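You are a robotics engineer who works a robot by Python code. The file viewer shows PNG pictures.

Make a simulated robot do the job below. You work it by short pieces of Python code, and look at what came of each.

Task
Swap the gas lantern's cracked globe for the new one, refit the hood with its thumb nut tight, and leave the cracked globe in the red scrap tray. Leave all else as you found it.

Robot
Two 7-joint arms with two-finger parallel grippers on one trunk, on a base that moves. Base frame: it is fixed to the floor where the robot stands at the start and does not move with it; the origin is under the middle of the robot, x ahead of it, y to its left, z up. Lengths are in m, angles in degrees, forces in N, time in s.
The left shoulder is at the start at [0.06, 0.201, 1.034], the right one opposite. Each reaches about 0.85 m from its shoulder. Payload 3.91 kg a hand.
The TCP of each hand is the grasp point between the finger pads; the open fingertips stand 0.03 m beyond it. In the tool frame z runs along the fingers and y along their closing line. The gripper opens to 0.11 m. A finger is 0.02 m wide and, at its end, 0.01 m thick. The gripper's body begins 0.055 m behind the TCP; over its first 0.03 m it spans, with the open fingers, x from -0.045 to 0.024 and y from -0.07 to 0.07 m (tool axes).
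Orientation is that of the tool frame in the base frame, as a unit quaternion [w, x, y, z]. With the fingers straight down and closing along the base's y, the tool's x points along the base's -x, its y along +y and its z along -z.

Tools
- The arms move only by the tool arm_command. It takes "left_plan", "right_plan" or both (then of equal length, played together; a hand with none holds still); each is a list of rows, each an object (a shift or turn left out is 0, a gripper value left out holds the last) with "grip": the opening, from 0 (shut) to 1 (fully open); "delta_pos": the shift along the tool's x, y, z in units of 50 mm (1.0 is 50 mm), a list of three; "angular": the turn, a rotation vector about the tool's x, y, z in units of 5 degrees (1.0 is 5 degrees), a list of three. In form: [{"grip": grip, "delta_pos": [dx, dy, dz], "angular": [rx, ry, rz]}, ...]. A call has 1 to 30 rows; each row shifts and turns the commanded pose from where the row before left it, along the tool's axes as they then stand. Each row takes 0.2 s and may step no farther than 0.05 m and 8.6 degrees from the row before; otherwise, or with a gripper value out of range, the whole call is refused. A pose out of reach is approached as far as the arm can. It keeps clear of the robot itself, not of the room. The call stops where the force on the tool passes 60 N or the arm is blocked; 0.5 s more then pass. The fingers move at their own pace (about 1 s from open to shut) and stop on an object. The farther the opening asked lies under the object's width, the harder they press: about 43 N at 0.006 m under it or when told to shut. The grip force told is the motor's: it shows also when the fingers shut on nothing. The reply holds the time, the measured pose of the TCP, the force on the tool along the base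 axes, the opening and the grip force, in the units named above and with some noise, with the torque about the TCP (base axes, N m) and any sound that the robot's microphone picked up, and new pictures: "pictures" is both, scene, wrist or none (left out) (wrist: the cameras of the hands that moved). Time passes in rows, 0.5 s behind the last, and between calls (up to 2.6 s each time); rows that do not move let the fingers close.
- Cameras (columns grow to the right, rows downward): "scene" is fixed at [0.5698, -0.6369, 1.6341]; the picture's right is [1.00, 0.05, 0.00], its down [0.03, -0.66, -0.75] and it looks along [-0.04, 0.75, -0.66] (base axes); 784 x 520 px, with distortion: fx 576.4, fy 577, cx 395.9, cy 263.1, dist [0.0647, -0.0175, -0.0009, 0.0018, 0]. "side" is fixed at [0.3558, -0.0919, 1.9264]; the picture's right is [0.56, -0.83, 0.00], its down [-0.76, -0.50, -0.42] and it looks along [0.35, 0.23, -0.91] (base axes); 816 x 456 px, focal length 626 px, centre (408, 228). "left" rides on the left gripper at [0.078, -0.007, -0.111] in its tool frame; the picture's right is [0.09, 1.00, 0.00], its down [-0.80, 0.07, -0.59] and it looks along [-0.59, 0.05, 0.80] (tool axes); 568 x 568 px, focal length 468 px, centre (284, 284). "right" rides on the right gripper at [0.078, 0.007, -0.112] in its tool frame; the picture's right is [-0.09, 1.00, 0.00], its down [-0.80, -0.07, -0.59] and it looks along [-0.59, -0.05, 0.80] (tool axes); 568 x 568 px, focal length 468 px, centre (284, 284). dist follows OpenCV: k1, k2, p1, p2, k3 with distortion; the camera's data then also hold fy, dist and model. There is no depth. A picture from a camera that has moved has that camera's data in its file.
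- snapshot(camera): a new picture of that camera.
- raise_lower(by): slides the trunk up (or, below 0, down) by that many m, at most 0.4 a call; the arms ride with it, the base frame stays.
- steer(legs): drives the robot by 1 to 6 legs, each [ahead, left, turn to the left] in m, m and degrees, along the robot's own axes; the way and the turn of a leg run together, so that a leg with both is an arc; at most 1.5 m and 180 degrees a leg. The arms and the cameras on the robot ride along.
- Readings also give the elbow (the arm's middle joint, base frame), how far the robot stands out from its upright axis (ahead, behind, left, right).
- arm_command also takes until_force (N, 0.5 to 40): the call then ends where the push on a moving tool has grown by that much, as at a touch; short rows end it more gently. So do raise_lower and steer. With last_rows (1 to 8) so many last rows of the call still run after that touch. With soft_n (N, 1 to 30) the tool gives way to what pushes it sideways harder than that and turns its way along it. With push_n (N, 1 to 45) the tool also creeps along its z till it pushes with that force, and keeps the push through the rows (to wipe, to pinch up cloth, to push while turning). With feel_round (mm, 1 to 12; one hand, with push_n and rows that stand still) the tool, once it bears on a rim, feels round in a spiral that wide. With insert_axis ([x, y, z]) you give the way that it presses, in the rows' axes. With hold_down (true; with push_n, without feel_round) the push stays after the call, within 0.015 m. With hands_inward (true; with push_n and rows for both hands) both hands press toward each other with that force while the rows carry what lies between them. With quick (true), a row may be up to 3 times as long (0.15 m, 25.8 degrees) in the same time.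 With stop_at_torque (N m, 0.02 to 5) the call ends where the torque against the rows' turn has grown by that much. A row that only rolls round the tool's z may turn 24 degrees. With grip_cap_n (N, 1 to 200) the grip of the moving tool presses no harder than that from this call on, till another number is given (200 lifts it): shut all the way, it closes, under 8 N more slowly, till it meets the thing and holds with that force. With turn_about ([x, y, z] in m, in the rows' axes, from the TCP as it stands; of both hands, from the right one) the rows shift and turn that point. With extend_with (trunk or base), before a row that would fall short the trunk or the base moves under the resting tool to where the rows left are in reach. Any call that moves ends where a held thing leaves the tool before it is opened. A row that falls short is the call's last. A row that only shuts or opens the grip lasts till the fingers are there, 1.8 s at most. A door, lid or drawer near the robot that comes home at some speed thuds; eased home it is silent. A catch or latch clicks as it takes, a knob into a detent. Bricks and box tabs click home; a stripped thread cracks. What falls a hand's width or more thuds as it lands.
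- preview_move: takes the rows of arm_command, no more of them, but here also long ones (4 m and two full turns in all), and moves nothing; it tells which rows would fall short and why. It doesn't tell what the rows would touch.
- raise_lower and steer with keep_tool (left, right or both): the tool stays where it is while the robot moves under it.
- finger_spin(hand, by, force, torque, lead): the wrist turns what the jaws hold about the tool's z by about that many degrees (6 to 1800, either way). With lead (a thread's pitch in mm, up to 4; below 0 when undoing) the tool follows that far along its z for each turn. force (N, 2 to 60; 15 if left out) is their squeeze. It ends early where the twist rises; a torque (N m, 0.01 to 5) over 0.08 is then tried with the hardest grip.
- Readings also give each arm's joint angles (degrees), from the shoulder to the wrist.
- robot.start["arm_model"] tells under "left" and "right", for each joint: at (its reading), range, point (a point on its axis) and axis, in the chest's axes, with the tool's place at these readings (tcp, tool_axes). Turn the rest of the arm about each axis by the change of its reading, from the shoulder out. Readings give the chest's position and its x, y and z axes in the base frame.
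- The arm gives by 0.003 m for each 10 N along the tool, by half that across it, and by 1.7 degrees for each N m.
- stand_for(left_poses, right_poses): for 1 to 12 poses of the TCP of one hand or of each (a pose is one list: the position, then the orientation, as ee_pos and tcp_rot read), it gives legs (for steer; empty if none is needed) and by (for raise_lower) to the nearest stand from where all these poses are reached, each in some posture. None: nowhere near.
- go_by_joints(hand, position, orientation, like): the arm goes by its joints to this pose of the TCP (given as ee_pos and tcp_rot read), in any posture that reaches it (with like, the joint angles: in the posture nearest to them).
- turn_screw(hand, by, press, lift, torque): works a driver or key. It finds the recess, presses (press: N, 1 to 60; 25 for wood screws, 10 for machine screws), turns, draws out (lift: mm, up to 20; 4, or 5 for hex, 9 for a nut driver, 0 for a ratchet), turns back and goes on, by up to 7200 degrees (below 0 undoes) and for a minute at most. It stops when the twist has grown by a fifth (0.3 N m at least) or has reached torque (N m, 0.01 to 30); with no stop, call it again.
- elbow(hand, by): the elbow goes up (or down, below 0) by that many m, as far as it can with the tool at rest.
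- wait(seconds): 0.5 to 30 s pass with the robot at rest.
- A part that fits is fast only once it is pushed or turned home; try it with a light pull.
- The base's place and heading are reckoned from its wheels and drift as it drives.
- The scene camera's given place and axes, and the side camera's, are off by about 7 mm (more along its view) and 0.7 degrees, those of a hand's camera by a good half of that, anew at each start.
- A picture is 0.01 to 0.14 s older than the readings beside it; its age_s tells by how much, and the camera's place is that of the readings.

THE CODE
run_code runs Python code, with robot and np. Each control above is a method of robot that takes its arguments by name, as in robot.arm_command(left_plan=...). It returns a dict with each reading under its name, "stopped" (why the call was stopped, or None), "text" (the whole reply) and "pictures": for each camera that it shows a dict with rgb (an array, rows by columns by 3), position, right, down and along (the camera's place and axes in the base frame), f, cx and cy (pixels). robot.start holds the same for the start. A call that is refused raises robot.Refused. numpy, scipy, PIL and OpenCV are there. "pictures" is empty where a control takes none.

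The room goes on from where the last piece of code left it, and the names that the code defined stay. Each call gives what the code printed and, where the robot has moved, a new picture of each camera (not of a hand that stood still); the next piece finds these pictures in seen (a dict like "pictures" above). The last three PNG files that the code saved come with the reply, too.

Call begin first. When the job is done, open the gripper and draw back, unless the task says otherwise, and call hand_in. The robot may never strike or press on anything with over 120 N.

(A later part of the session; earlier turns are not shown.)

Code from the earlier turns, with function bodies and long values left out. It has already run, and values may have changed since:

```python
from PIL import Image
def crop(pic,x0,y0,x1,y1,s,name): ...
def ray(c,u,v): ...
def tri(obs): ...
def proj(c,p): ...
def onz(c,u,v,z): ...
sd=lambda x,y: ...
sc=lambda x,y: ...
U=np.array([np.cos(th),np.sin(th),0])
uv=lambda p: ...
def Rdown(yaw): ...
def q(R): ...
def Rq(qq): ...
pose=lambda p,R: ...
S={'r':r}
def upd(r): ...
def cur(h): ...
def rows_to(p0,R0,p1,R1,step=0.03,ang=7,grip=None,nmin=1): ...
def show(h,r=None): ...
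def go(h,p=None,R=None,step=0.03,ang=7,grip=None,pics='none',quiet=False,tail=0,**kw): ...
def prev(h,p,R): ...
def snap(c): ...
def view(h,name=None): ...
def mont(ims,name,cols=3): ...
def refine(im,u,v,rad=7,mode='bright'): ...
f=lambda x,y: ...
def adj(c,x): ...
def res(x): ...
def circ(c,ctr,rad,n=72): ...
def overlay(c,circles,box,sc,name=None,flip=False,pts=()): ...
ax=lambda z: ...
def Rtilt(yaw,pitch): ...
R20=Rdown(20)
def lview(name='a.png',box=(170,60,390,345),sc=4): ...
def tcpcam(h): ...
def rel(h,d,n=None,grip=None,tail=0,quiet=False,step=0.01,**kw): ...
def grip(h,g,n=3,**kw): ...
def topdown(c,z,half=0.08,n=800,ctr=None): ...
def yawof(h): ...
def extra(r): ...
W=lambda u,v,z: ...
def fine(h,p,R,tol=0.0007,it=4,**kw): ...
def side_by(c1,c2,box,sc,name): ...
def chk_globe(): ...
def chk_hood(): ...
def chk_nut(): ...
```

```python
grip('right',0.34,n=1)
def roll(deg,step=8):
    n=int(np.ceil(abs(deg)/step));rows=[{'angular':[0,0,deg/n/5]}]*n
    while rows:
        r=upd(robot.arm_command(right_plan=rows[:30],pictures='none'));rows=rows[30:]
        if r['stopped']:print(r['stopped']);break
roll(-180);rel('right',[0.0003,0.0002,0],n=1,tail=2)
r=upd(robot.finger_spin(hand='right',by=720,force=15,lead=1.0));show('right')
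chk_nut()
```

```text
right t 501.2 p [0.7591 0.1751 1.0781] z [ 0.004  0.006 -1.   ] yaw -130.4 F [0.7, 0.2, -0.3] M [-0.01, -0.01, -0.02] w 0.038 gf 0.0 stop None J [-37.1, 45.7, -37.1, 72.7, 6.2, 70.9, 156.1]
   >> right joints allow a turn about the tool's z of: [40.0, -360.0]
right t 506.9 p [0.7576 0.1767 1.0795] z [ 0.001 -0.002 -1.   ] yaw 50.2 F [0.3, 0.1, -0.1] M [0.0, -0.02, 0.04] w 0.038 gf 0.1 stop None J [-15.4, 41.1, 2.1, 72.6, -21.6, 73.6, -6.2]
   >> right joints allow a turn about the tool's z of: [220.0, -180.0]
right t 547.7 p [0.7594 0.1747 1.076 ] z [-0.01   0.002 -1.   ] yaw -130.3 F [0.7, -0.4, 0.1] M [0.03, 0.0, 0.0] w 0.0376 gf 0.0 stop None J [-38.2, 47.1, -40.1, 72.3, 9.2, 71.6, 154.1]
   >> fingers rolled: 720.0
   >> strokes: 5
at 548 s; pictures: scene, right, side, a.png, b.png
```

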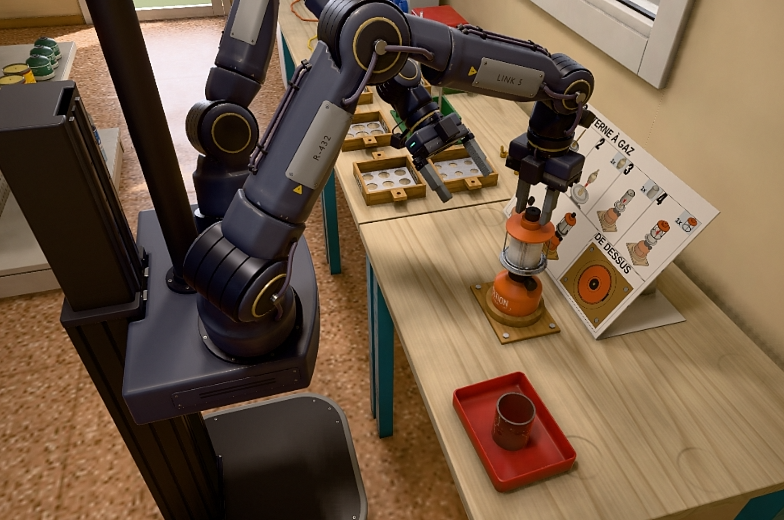

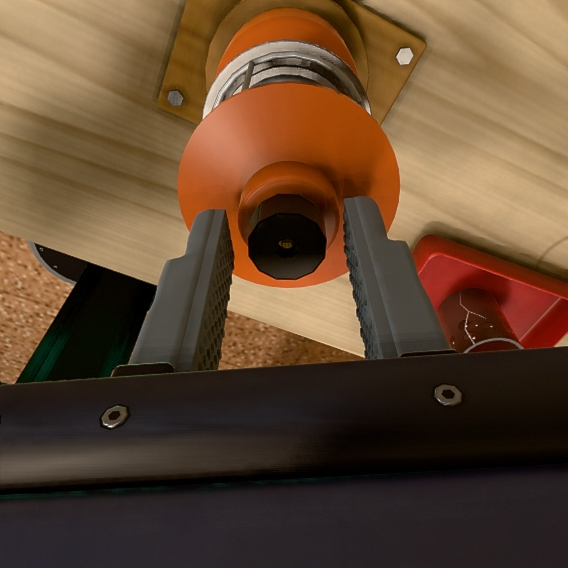

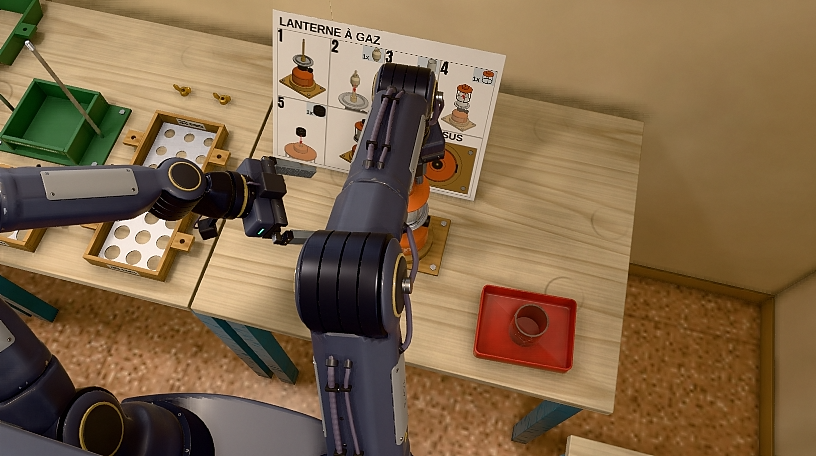

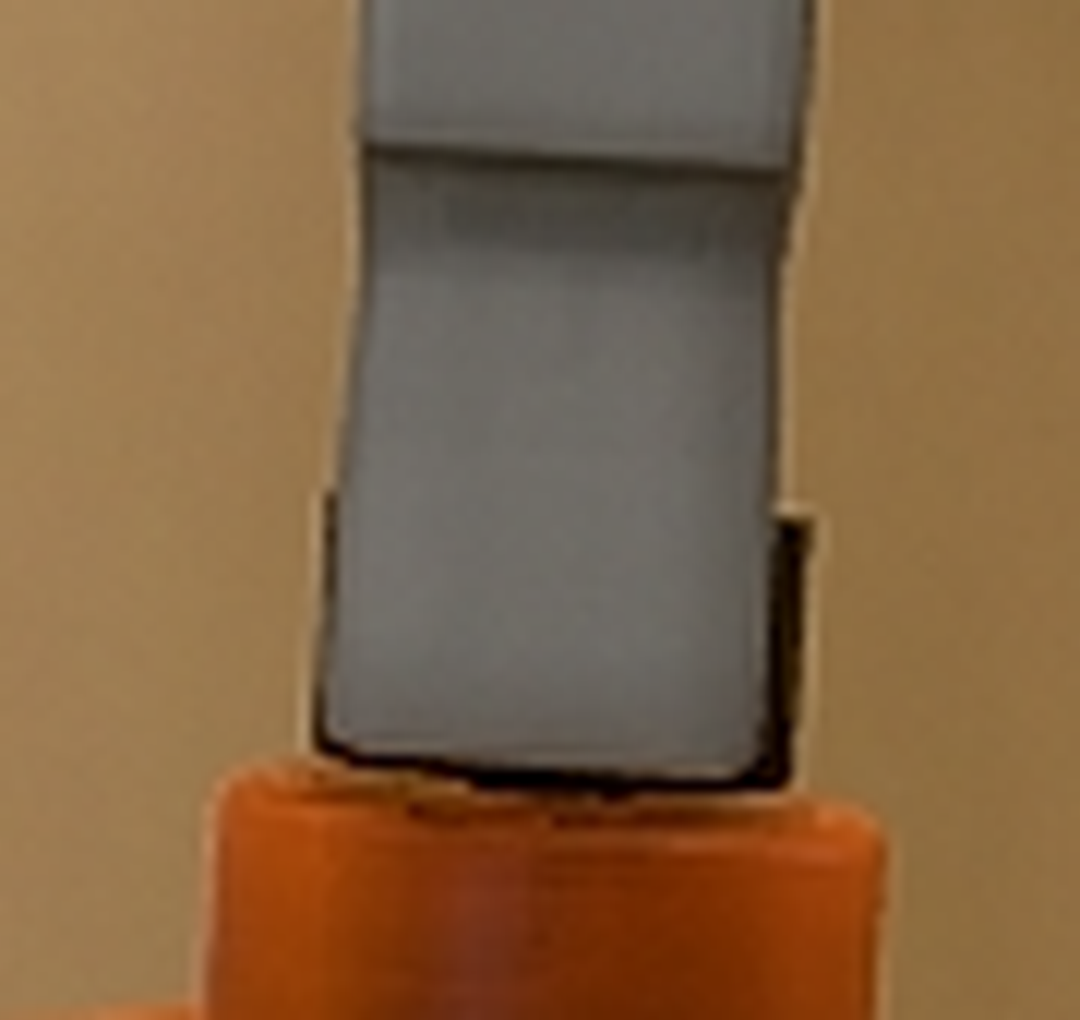

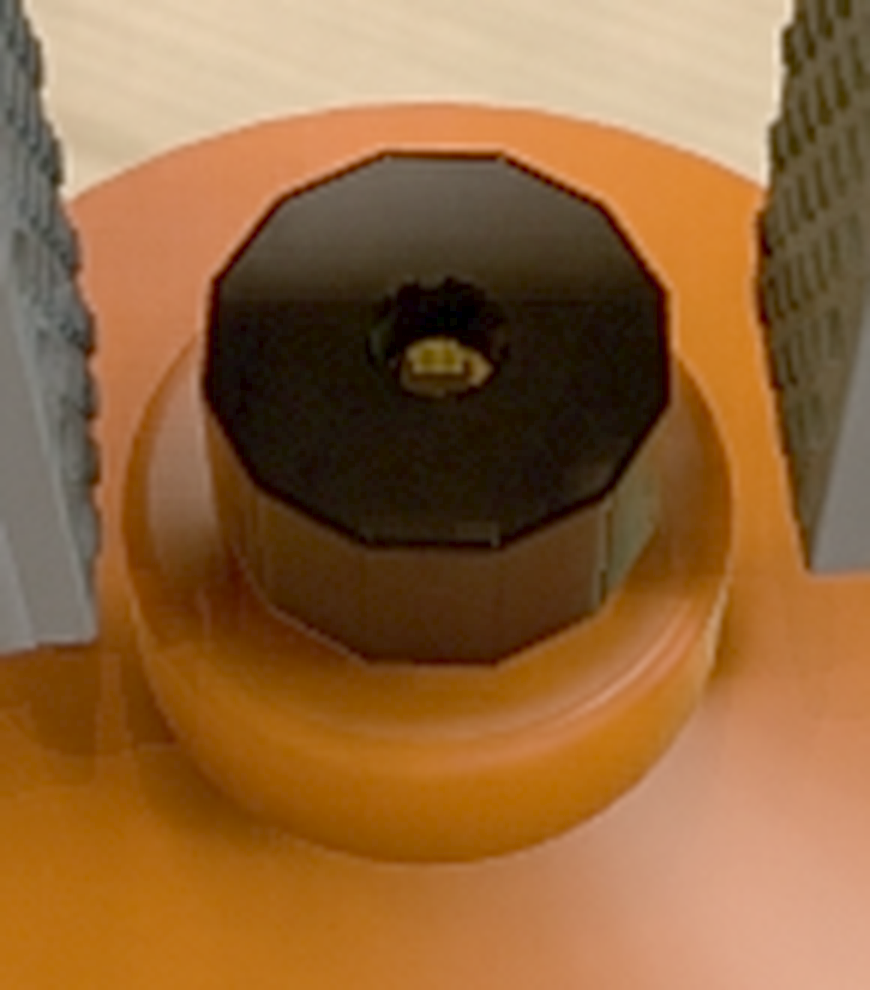

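```python
roll(-180);go('right',ax(1.0765)+[-0.0003,0.0003,0],Rdown(50),tail=2,quiet=True)
fine('right',ax(1.0765)+[-0.0003,0.0003,0],Rdown(50),tol=0.001,it=2)
done=False
for st in range(5):
    r=upd(robot.arm_command(right_plan=[{'grip':0},{},{},{}],pictures='none',grip_cap_n=20))
    print('stroke',st,r['right_ee_pos'],r.get('right_mean force'),r['right_grip_width'])
    for k in range(4):
        rows=[{'angular':[0,0,1.0],'delta_pos':[0,0,0.001*5/360/0.05]}]*8+[{},{}]
        r=upd(robot.arm_command(right_plan=rows,pictures='none',stop_at_torque=0.15))
        print('  ',yawof('right'),r['right_ee_pos'],r.get('right_mean force'),r['right_moment'],r['right_grip_width'],extra(r))
        if r['stopped'] or r['right_moment'][2]>0.15: done=True;break
    if done:break
    upd(robot.arm_command(right_plan=[{'grip':0.34},{}],pictures='none'));roll(-160)
chk_nut()
```

```text
right t 554.1 p [0.7593 0.1757 1.0756] z [ 0.003 -0.001 -1.   ] yaw 50.1 F [-0.6, -0.1, -0.5] M [0.0, 0.02, -0.01] w 0.0376 gf 0.0 stop None J [-16.6, 41.1, -0.4, 72.9, -20.0, 72.6, -7.2]
stroke 0 [0.7599, 0.1765, 1.0762] [1.09, 0.24, -0.1] 0.0234
   9.9 [0.7601, 0.176, 1.0761] [2.99, 2.25, -0.49] [-0.01, 0.04, 0.04] 0.0234 []
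   -29.9 [0.7596, 0.1752, 1.076] [3.58, 2.15, 0.11] [-0.02, 0.0, 0.04] 0.0234 []
   -70.2 [0.7593, 0.1749, 1.0759] [0.3, -1.18, 0.02] [0.02, -0.01, -0.01] 0.0234 []
   -110.0 [0.7582, 0.1755, 1.0751] [3.25, -2.0, -0.24] [0.03, -0.02, -0.01] 0.0234 []
stroke 1 [0.7587, 0.1752, 1.0761] [0.13, -0.28, -0.14] 0.025
   9.8 [0.7592, 0.1748, 1.077] [-2.88, -3.04, -0.27] [0.03, 0.03, 0.04] 0.025 []
   -30.1 [0.7593, 0.1752, 1.0769] [0.03, 1.03, 0.13] [-0.05, -0.02, -0.02] 0.025 []
   -69.9 [0.7585, 0.1751, 1.0759] [0.37, 2.95, 0.35] [-0.02, 0.02, 0.03] 0.025 []
   -110.0 [0.7589, 0.175, 1.0758] [3.46, 2.97, -0.24] [0.03, 0.03, 0.07] 0.025 []
stroke 2 [0.7572, 0.1739, 1.0764] [-0.16, -0.4, 0.07] 0.0239
   9.6 [0.7589, 0.1757, 1.0766] [-0.12, 0.78, 1.63] [0.07, -0.01, -0.03] 0.0236 []
   -30.1 [0.757, 0.1751, 1.0762] [1.06, 3.77, -0.26] [-0.12, 0.01, 0.03] 0.0236 []
   -69.8 [0.7591, 0.1759, 1.077] [1.45, 3.61, -0.12] [0.0, 0.2, 0.01] 0.0236 []
   -110.0 [0.7589, 0.1745, 1.0753] [3.53, 3.66, -0.54] [0.02, 0.06, -0.02] 0.0236 []
stroke 3 [0.7595, 0.1747, 1.0768] [0.05, 0.44, 1.01] 0.0249
   10.1 [0.7584, 0.1754, 1.076] [1.07, 3.23, 1.89] [0.0, -0.02, 0.09] 0.0249 []
   -27.3 [0.7586, 0.1759, 1.0759] None [0.09, -0.02, -0.16] 0.0249 ['stopped in row 8 (right hand): the torque grew by the amount asked; the commanded pose is now the measured one']
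at 611 s; pictures: scene, right, side, a.png, b.png
```

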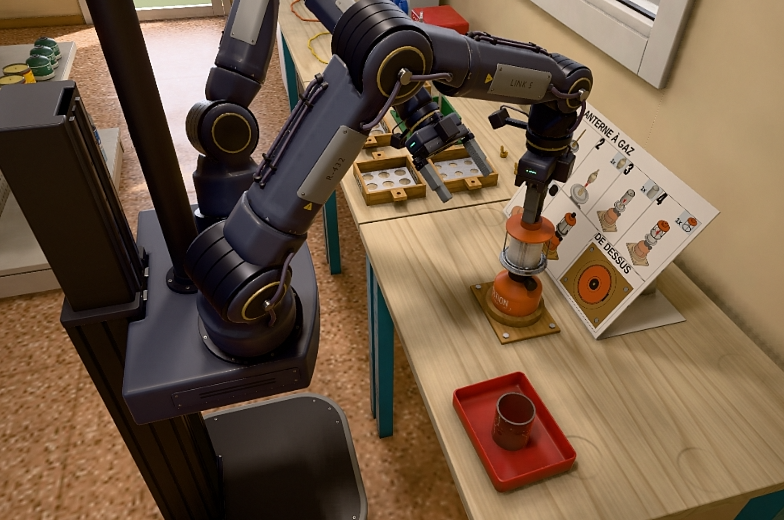

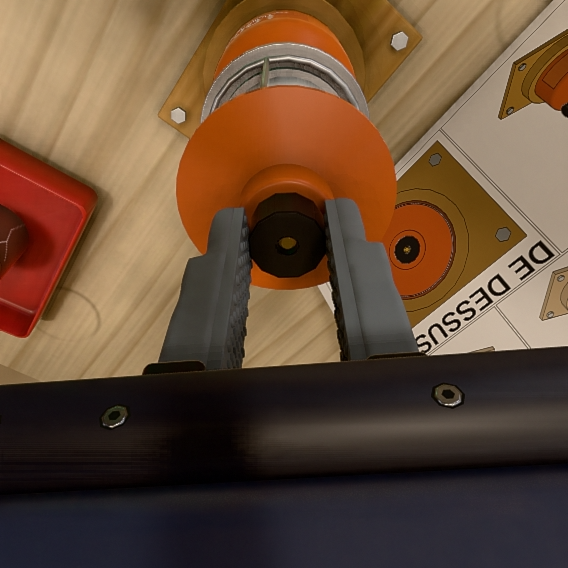

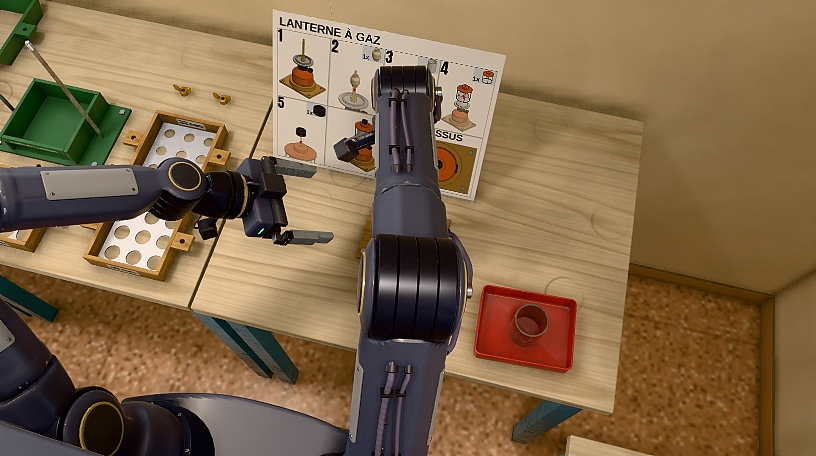

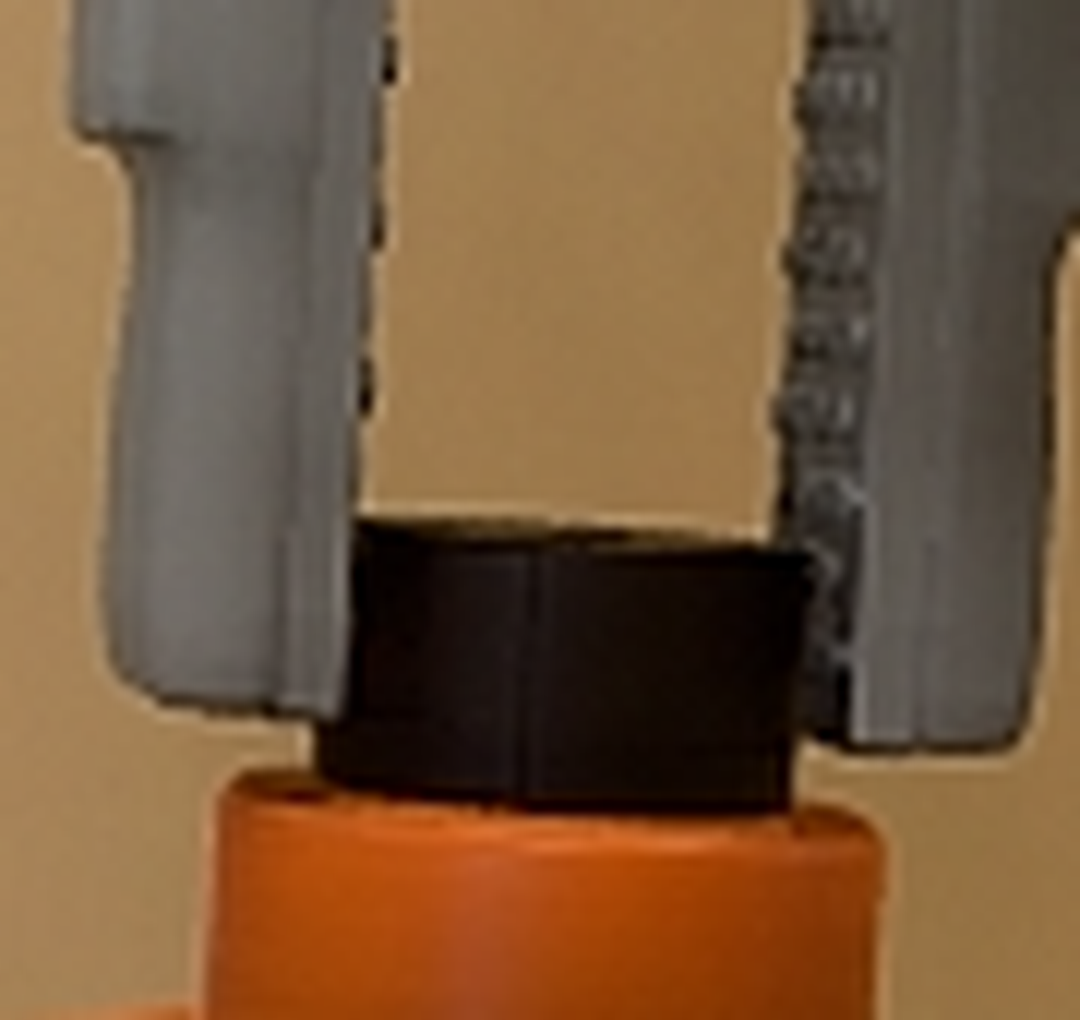

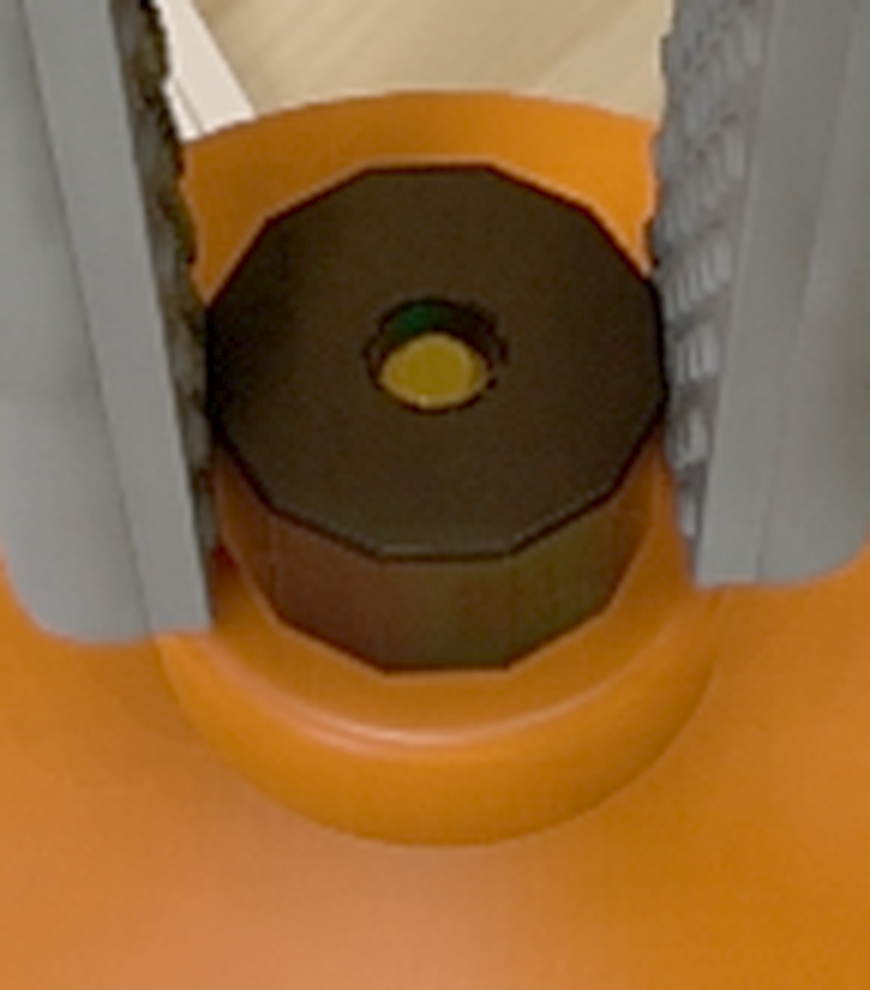

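```python
rel('right',[0.0002,0.0002,-0.0008],n=1,tail=1,quiet=True)
grip('right',0,n=3,grip_cap_n=200)
tv=[]
for i in range(14):
    r=upd(robot.arm_command(right_plan=[{'angular':[0,0,0.6]},{},{}],pictures='none'))
    print(yawof('right'),r.get('right_mean force'),r['right_moment'],r['right_grip_width'],extra(r))
    tv.append(view('right'))
    if r['right_moment'][2]>=0.55 or extra(r):break
mont([topdown(v,1.0565,0.018,380) for v in tv],'a.png',5)
lview('b.png');
```

```text
right t 612.7 p [0.7586 0.1758 1.0759] z [ 0.     0.002 -1.   ] yaw -26.8 F [-0.5, 1.1, 2.4] M [0.05, 0.0, 0.0] w 0.0245 gf 41.7 stop None J [-26.7, 42.2, -17.9, 72.8, -7.9, 71.0, 62.0]
   >> right joints allow a turn about the tool's z of: [150.0, -260.0]
-29.5 [0.73, 0.86, 2.22] [0.01, -0.02, 0.19] 0.0245 []
-32.6 [0.76, 0.92, 2.49] [0.02, -0.03, 0.18] 0.0245 []
-35.3 [1.1, 0.86, 2.55] [0.02, -0.05, 0.19] 0.0245 []
-38.4 [0.76, 0.72, 2.16] [-0.02, 0.0, 0.24] 0.0245 []
-41.3 [-0.18, 1.21, 2.15] [0.05, 0.03, 0.23] 0.0245 []
-44.5 [0.73, -1.31, 4.95] [0.02, -0.02, 0.26] 0.0245 []
-47.5 [0.03, 0.06, 4.65] [0.02, 0.01, 0.24] 0.0245 []
-50.3 [0.67, 0.27, 4.09] [0.04, -0.02, 0.27] 0.0245 []
-53.2 [0.74, 0.64, 4.21] [0.05, 0.01, 0.3] 0.0245 []
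-56.2 [0.67, 0.41, 4.16] [0.03, -0.05, 0.36] 0.0245 []
-59.2 [0.52, 0.89, 4.56] [-0.06, -0.04, 0.33] 0.0245 []
-62.5 [0.68, 2.32, 2.3] [0.04, 0.01, 0.3] 0.0245 []
-65.3 [0.65, 1.75, 1.88] [0.05, -0.01, 0.3] 0.0245 []
-68.2 [0.86, 1.92, 2.13] [0.06, -0.01, 0.3] 0.0245 []
at 623 s; pictures: scene, right, side, a.png, b.png
```

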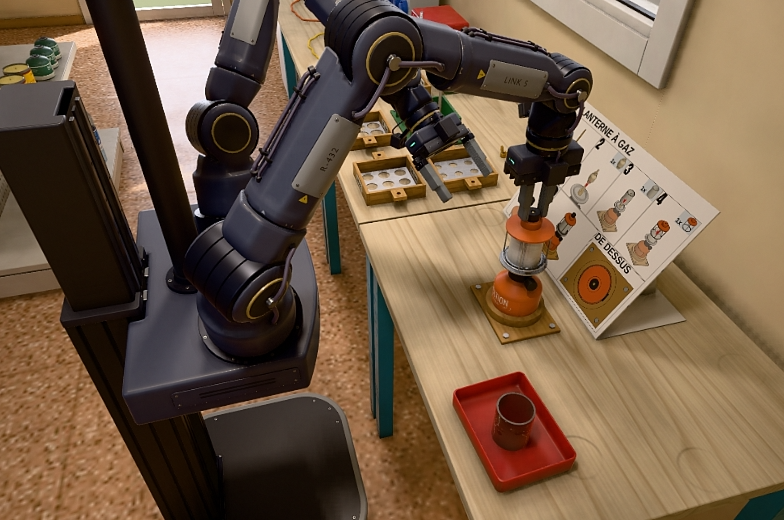

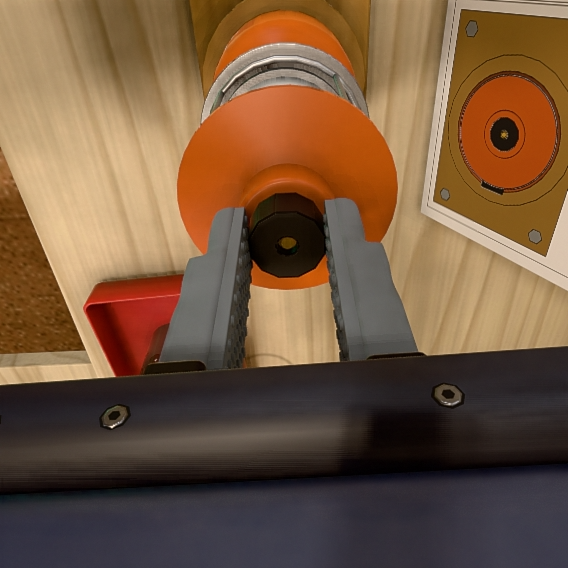

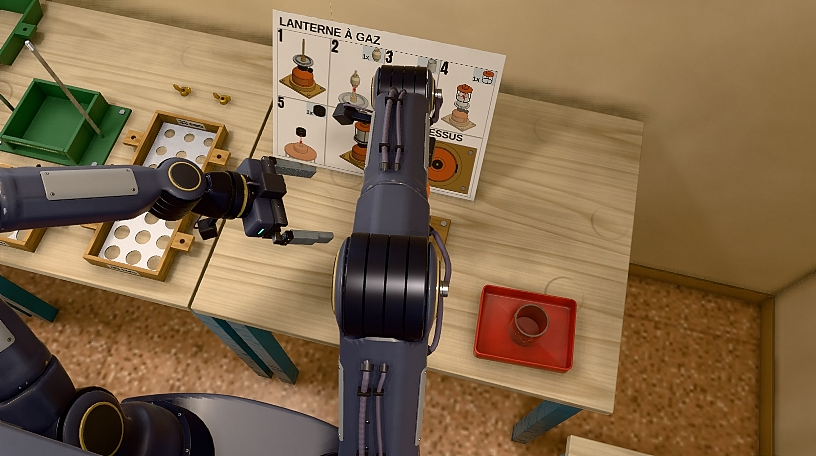

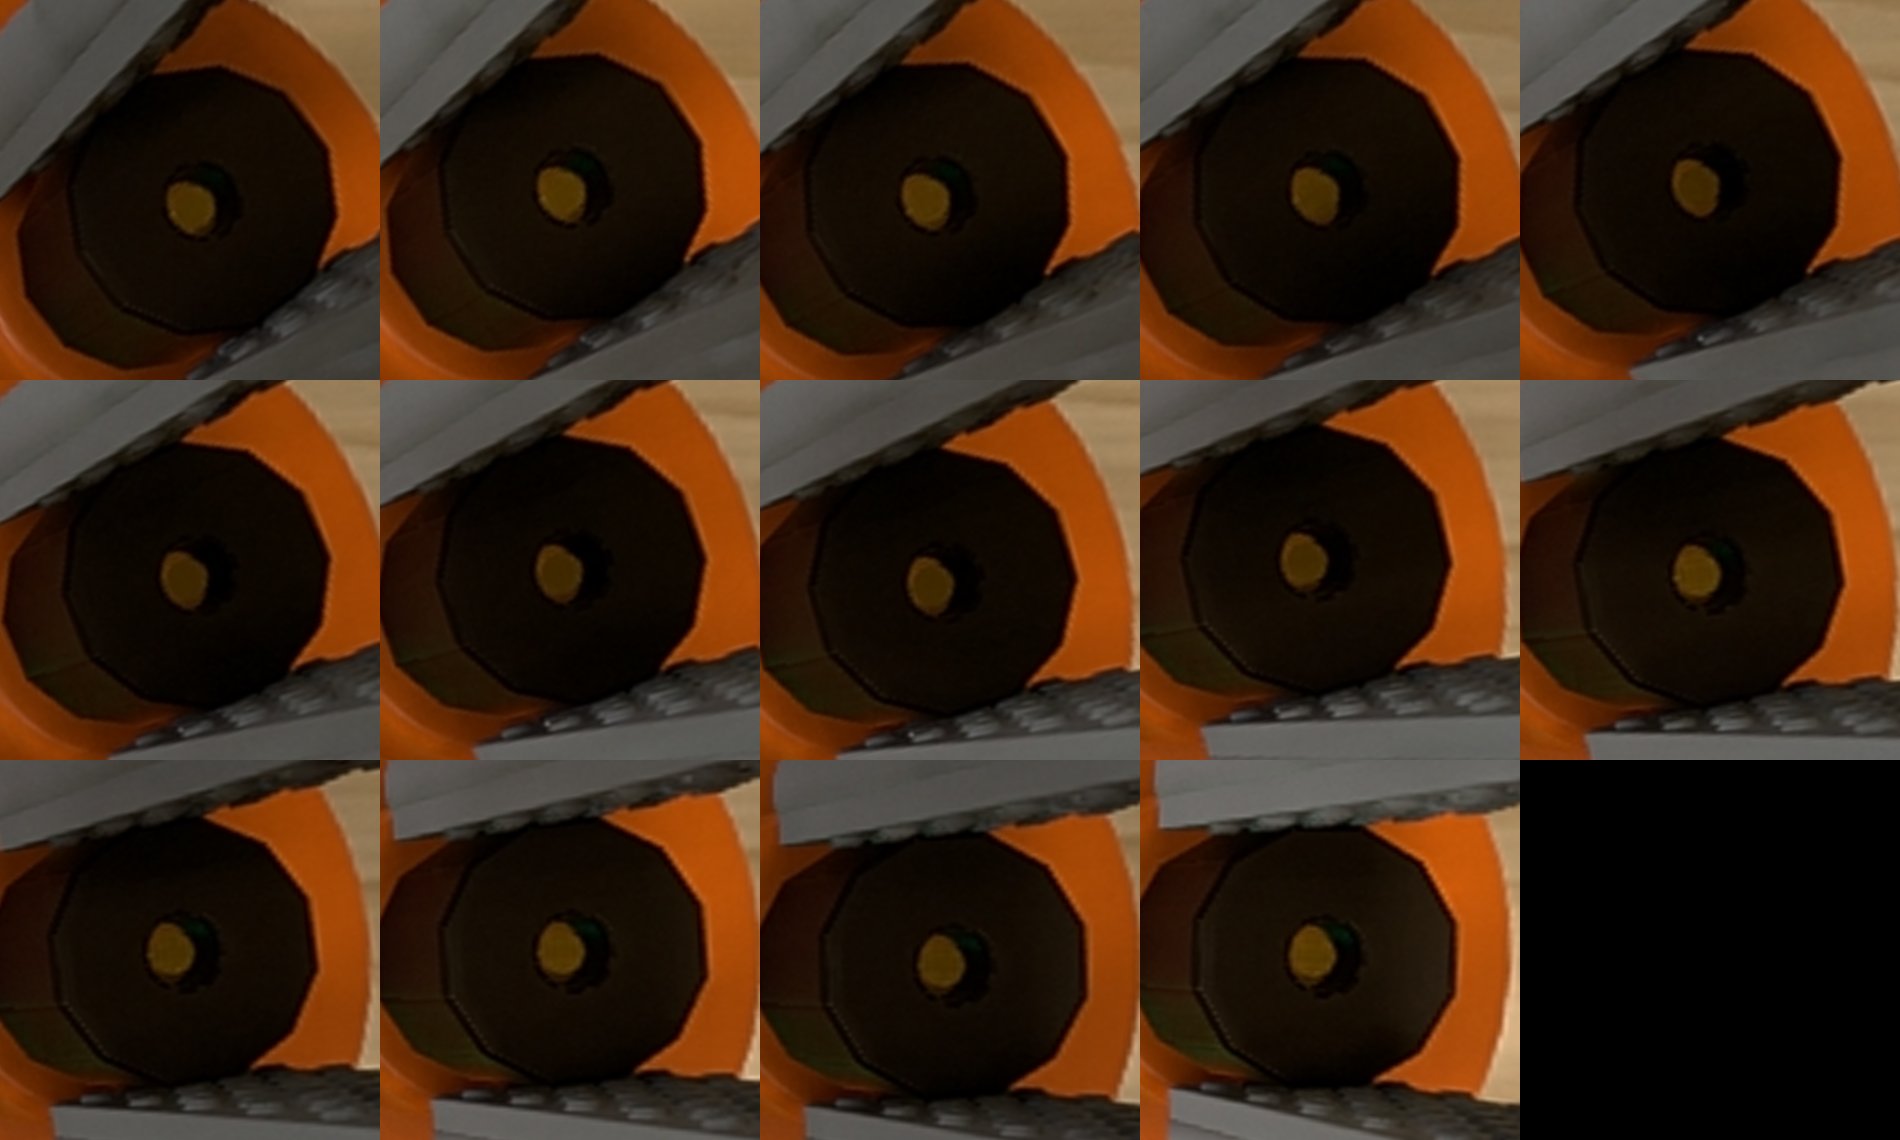

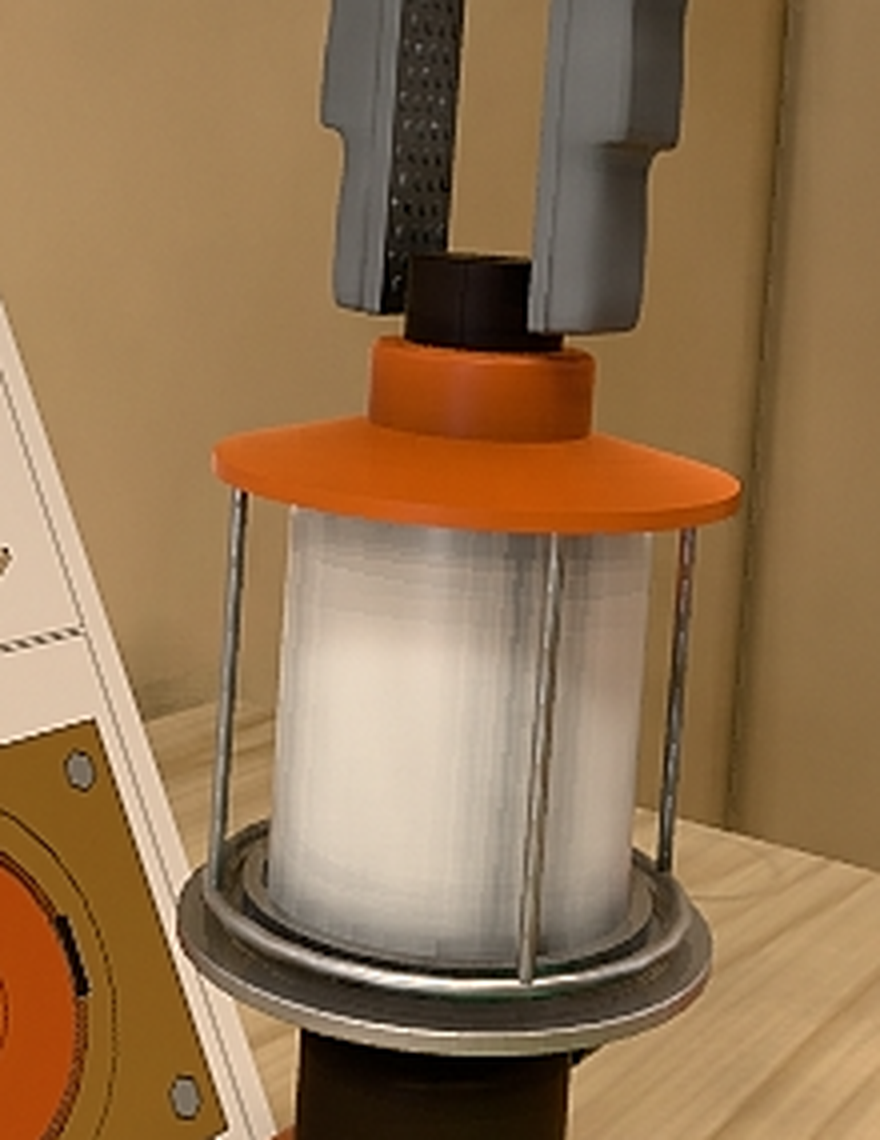

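```python
tv=[]
for i in range(15):
    r=upd(robot.arm_command(right_plan=[{'angular':[0,0,0.6]},{},{}],pictures='none'))
    print(yawof('right'),r.get('right_mean force'),r['right_moment'],r['right_grip_width'],extra(r))
    tv.append(view('right'))
    if r['right_moment'][2]>=0.55 or extra(r):break
mont([topdown(v,1.0565,0.018,380) for v in tv],'a.png',5)
lview('b.png');
```

```text
-71.4 [0.25, 3.03, 2.62] [0.0, 0.04, 0.35] 0.0245 []
-74.2 [0.63, 2.99, 1.89] [0.04, -0.08, 0.41] 0.0245 []
-77.2 [1.18, 2.69, 1.72] [0.0, 0.15, 0.35] 0.0245 []
-80.2 [0.92, 2.96, 1.69] [0.05, -0.12, 0.35] 0.0245 []
-83.2 [0.95, 2.39, 2.01] [0.11, -0.13, 0.33] 0.0245 []
-86.2 [0.96, 3.1, 2.11] [0.08, -0.15, 0.33] 0.0245 []
-89.0 [0.58, 1.11, 2.58] [0.0, 0.11, 0.35] 0.0245 []
-92.1 [1.23, 0.7, 2.56] [0.01, -0.01, 0.31] 0.0245 []
-95.1 [0.3, 0.43, 1.99] [-0.1, 0.03, 0.36] 0.0245 []
-98.2 [0.06, -0.02, 2.0] [-0.04, -0.02, 0.31] 0.0245 []
-101.4 [0.23, -0.15, 2.05] [0.0, -0.04, 0.26] 0.0244 []
-104.2 [0.11, -0.01, 1.83] [0.04, -0.07, 0.24] 0.0243 []
-107.7 [0.86, -1.05, 2.26] [-0.02, -0.07, 0.11] 0.0243 []
-110.6 [0.26, -0.19, 2.03] [0.04, 0.11, 0.08] 0.0238 []
-113.7 [-0.41, 0.31, -0.08] [0.02, 0.07, -0.01] 0.0232 []
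at 633 s; pictures: scene, right, side, a.png, b.png
```

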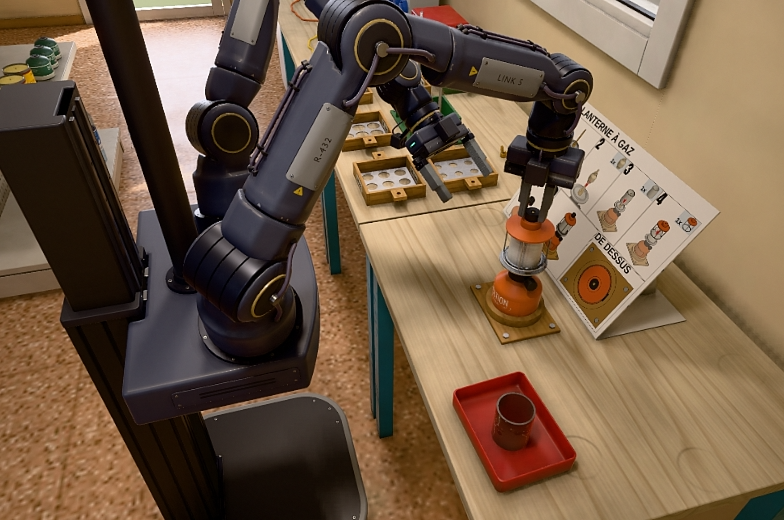

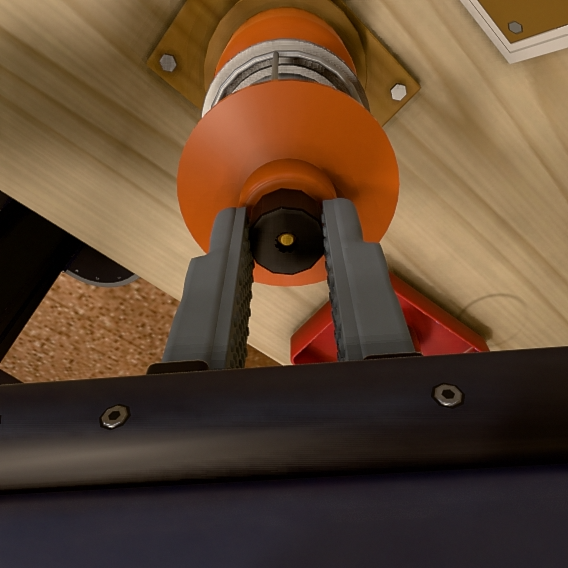

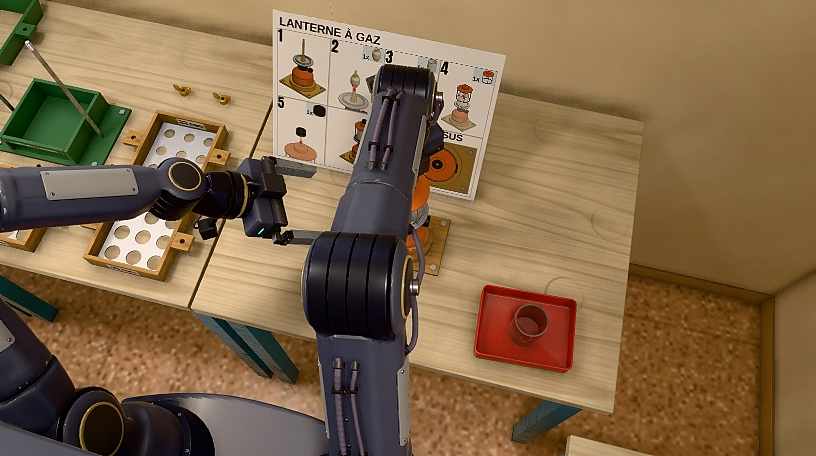

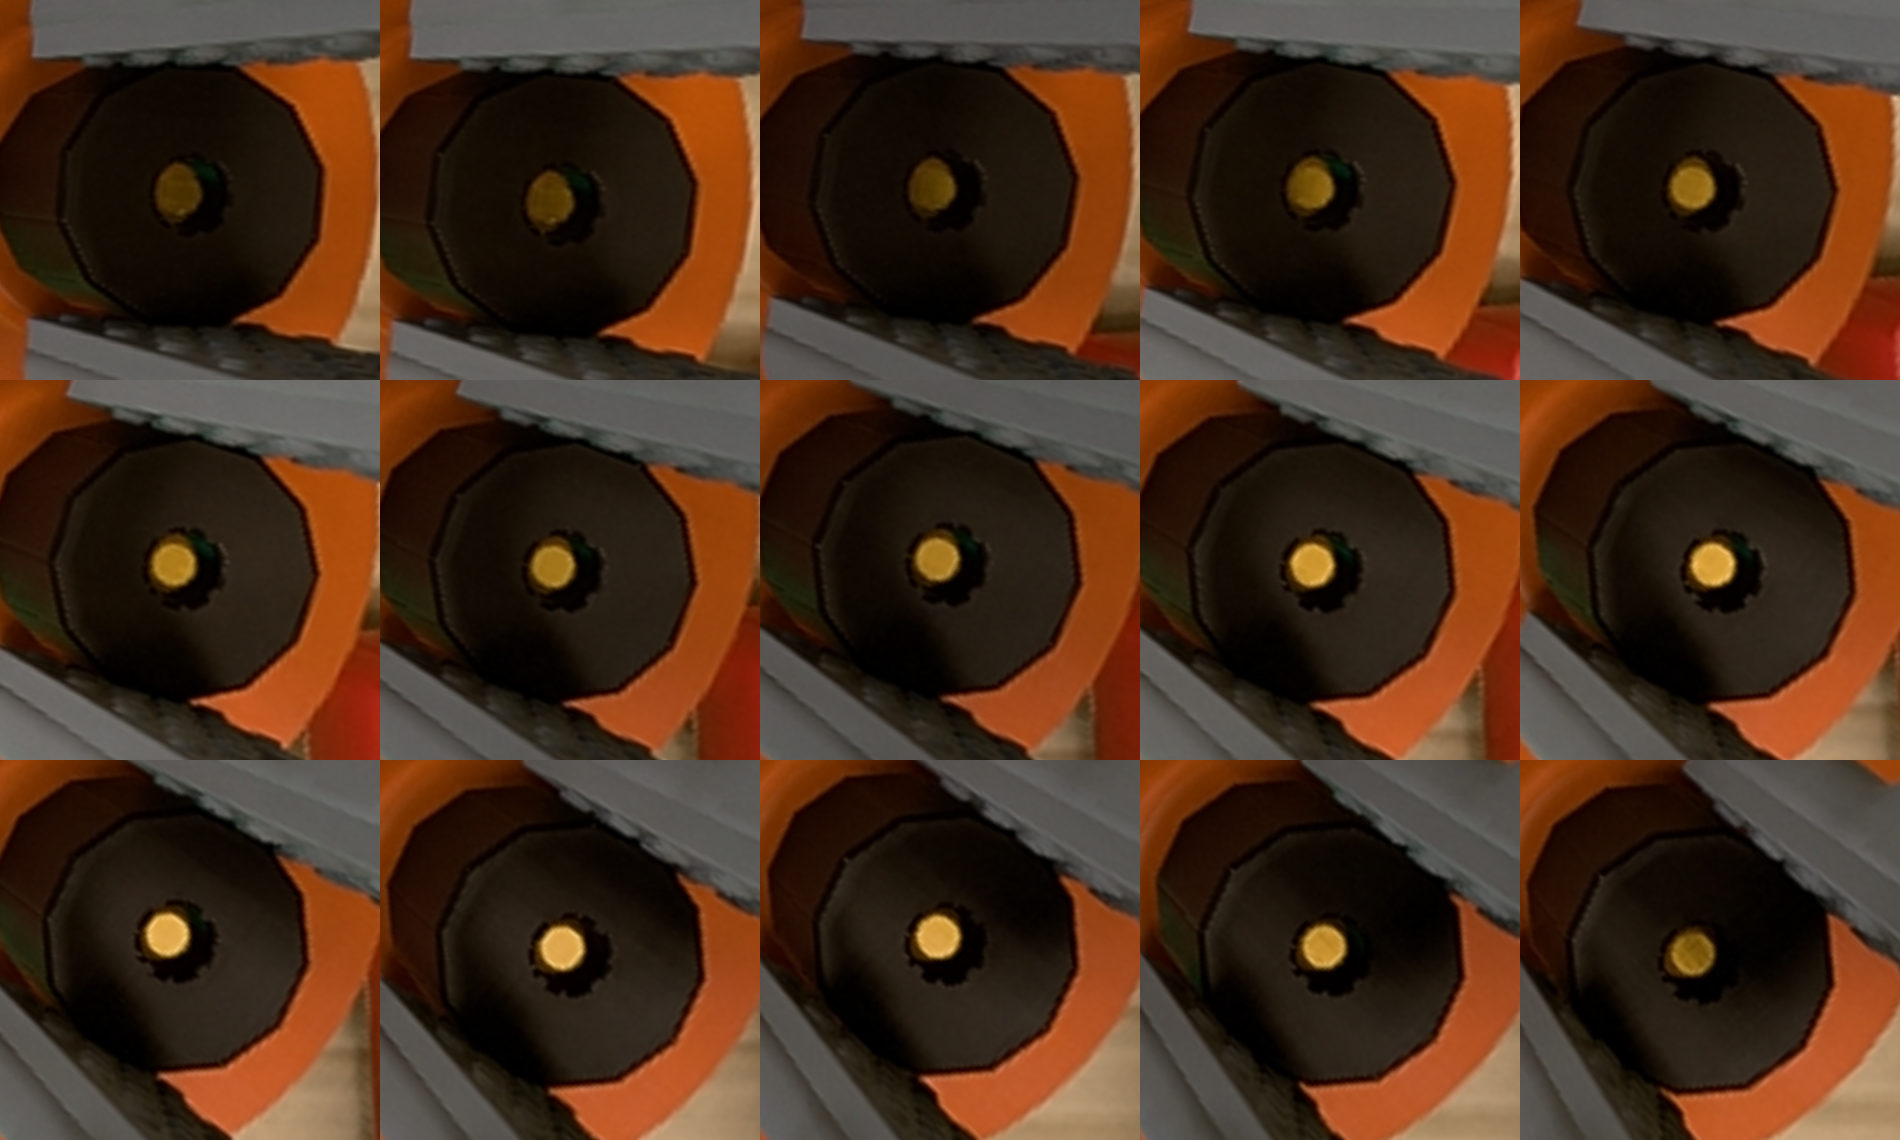

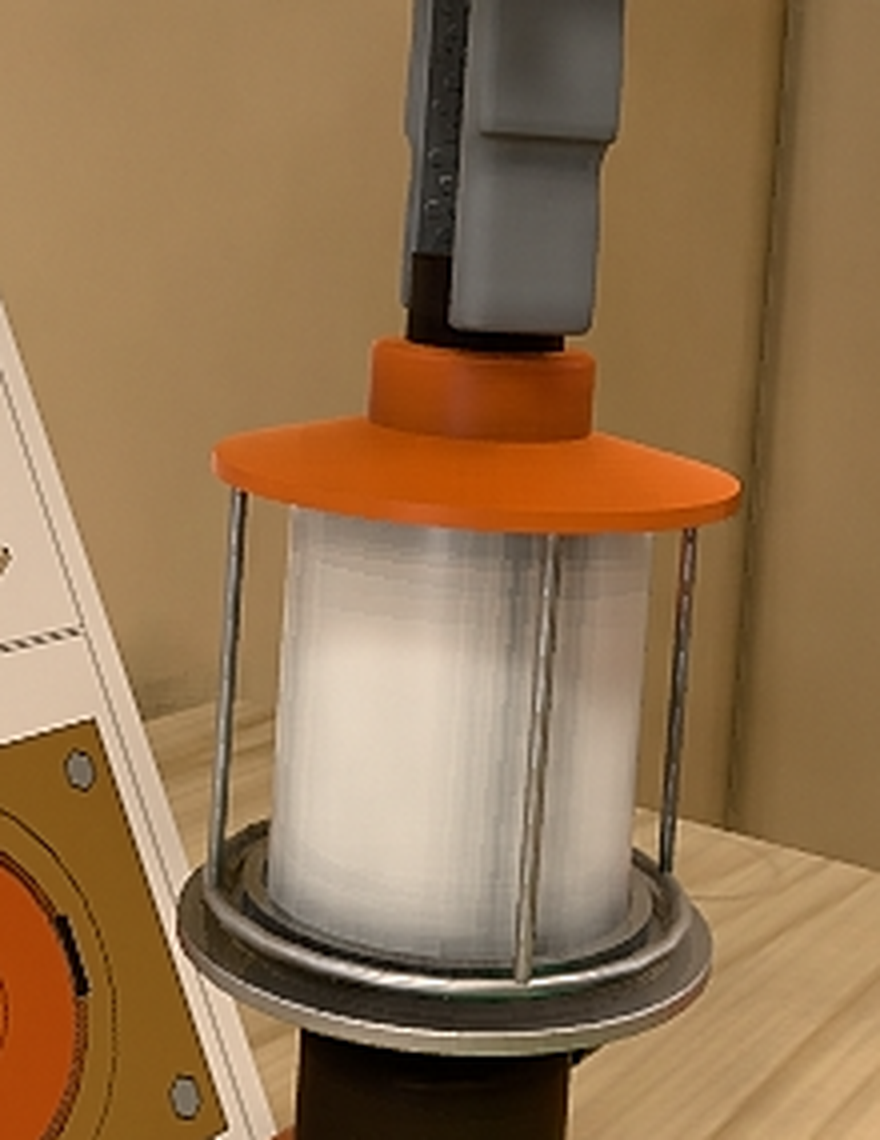

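```python
tv=[]
for i in range(15):
    r=upd(robot.arm_command(right_plan=[{'angular':[0,0,0.5]},{},{}],pictures='none'))
    print(yawof('right'),r.get('right_mean force'),r['right_moment'],r['right_grip_width'],extra(r))
    tv.append(view('right'))
    if r['right_moment'][2]>=0.55 or extra(r):break
mont([topdown(v,1.0565,0.018,380) for v in tv],'a.png',5)
lview('b.png');
```

```text
-116.0 [0.44, -0.96, 0.01] [0.0, -0.18, 0.11] 0.0233 []
-118.2 [0.48, 0.39, -0.16] [-0.04, 0.03, 0.36] 0.0232 []
-120.7 [-0.02, 0.24, -0.51] [0.0, 0.02, 0.37] 0.0232 []
-123.1 [0.54, 0.08, 0.15] [-0.02, -0.01, 0.4] 0.0232 []
-125.5 [-0.26, 1.0, 1.65] [0.03, -0.04, 0.38] 0.0232 []
-128.2 [3.0, 0.19, 2.28] [0.04, 0.1, 0.38] 0.0232 []
-130.6 [3.25, 1.04, 1.98] [0.01, -0.08, 0.4] 0.0232 []
-133.1 [3.13, -0.3, -0.22] [0.03, 0.0, 0.37] 0.0232 []
-135.6 [3.6, -0.21, -0.49] [0.07, 0.05, 0.34] 0.0232 []
-137.9 [3.81, -0.62, -0.29] [-0.01, 0.04, 0.41] 0.0232 []
-140.5 [1.13, -2.16, -0.15] [0.11, 0.01, 0.47] 0.0232 []
-142.9 [2.97, -0.16, 1.71] [-0.01, -0.05, 0.41] 0.0233 []
-145.7 [0.86, -0.01, 1.89] [-0.02, -0.07, 0.54] 0.0233 []
-148.0 [0.58, 0.07, 1.86] [-0.01, -0.08, 0.42] 0.0233 []
-150.5 [0.5, 0.96, 2.68] [-0.04, -0.07, 0.5] 0.0233 []
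at 644 s; pictures: scene, right, side, a.png, b.png
```

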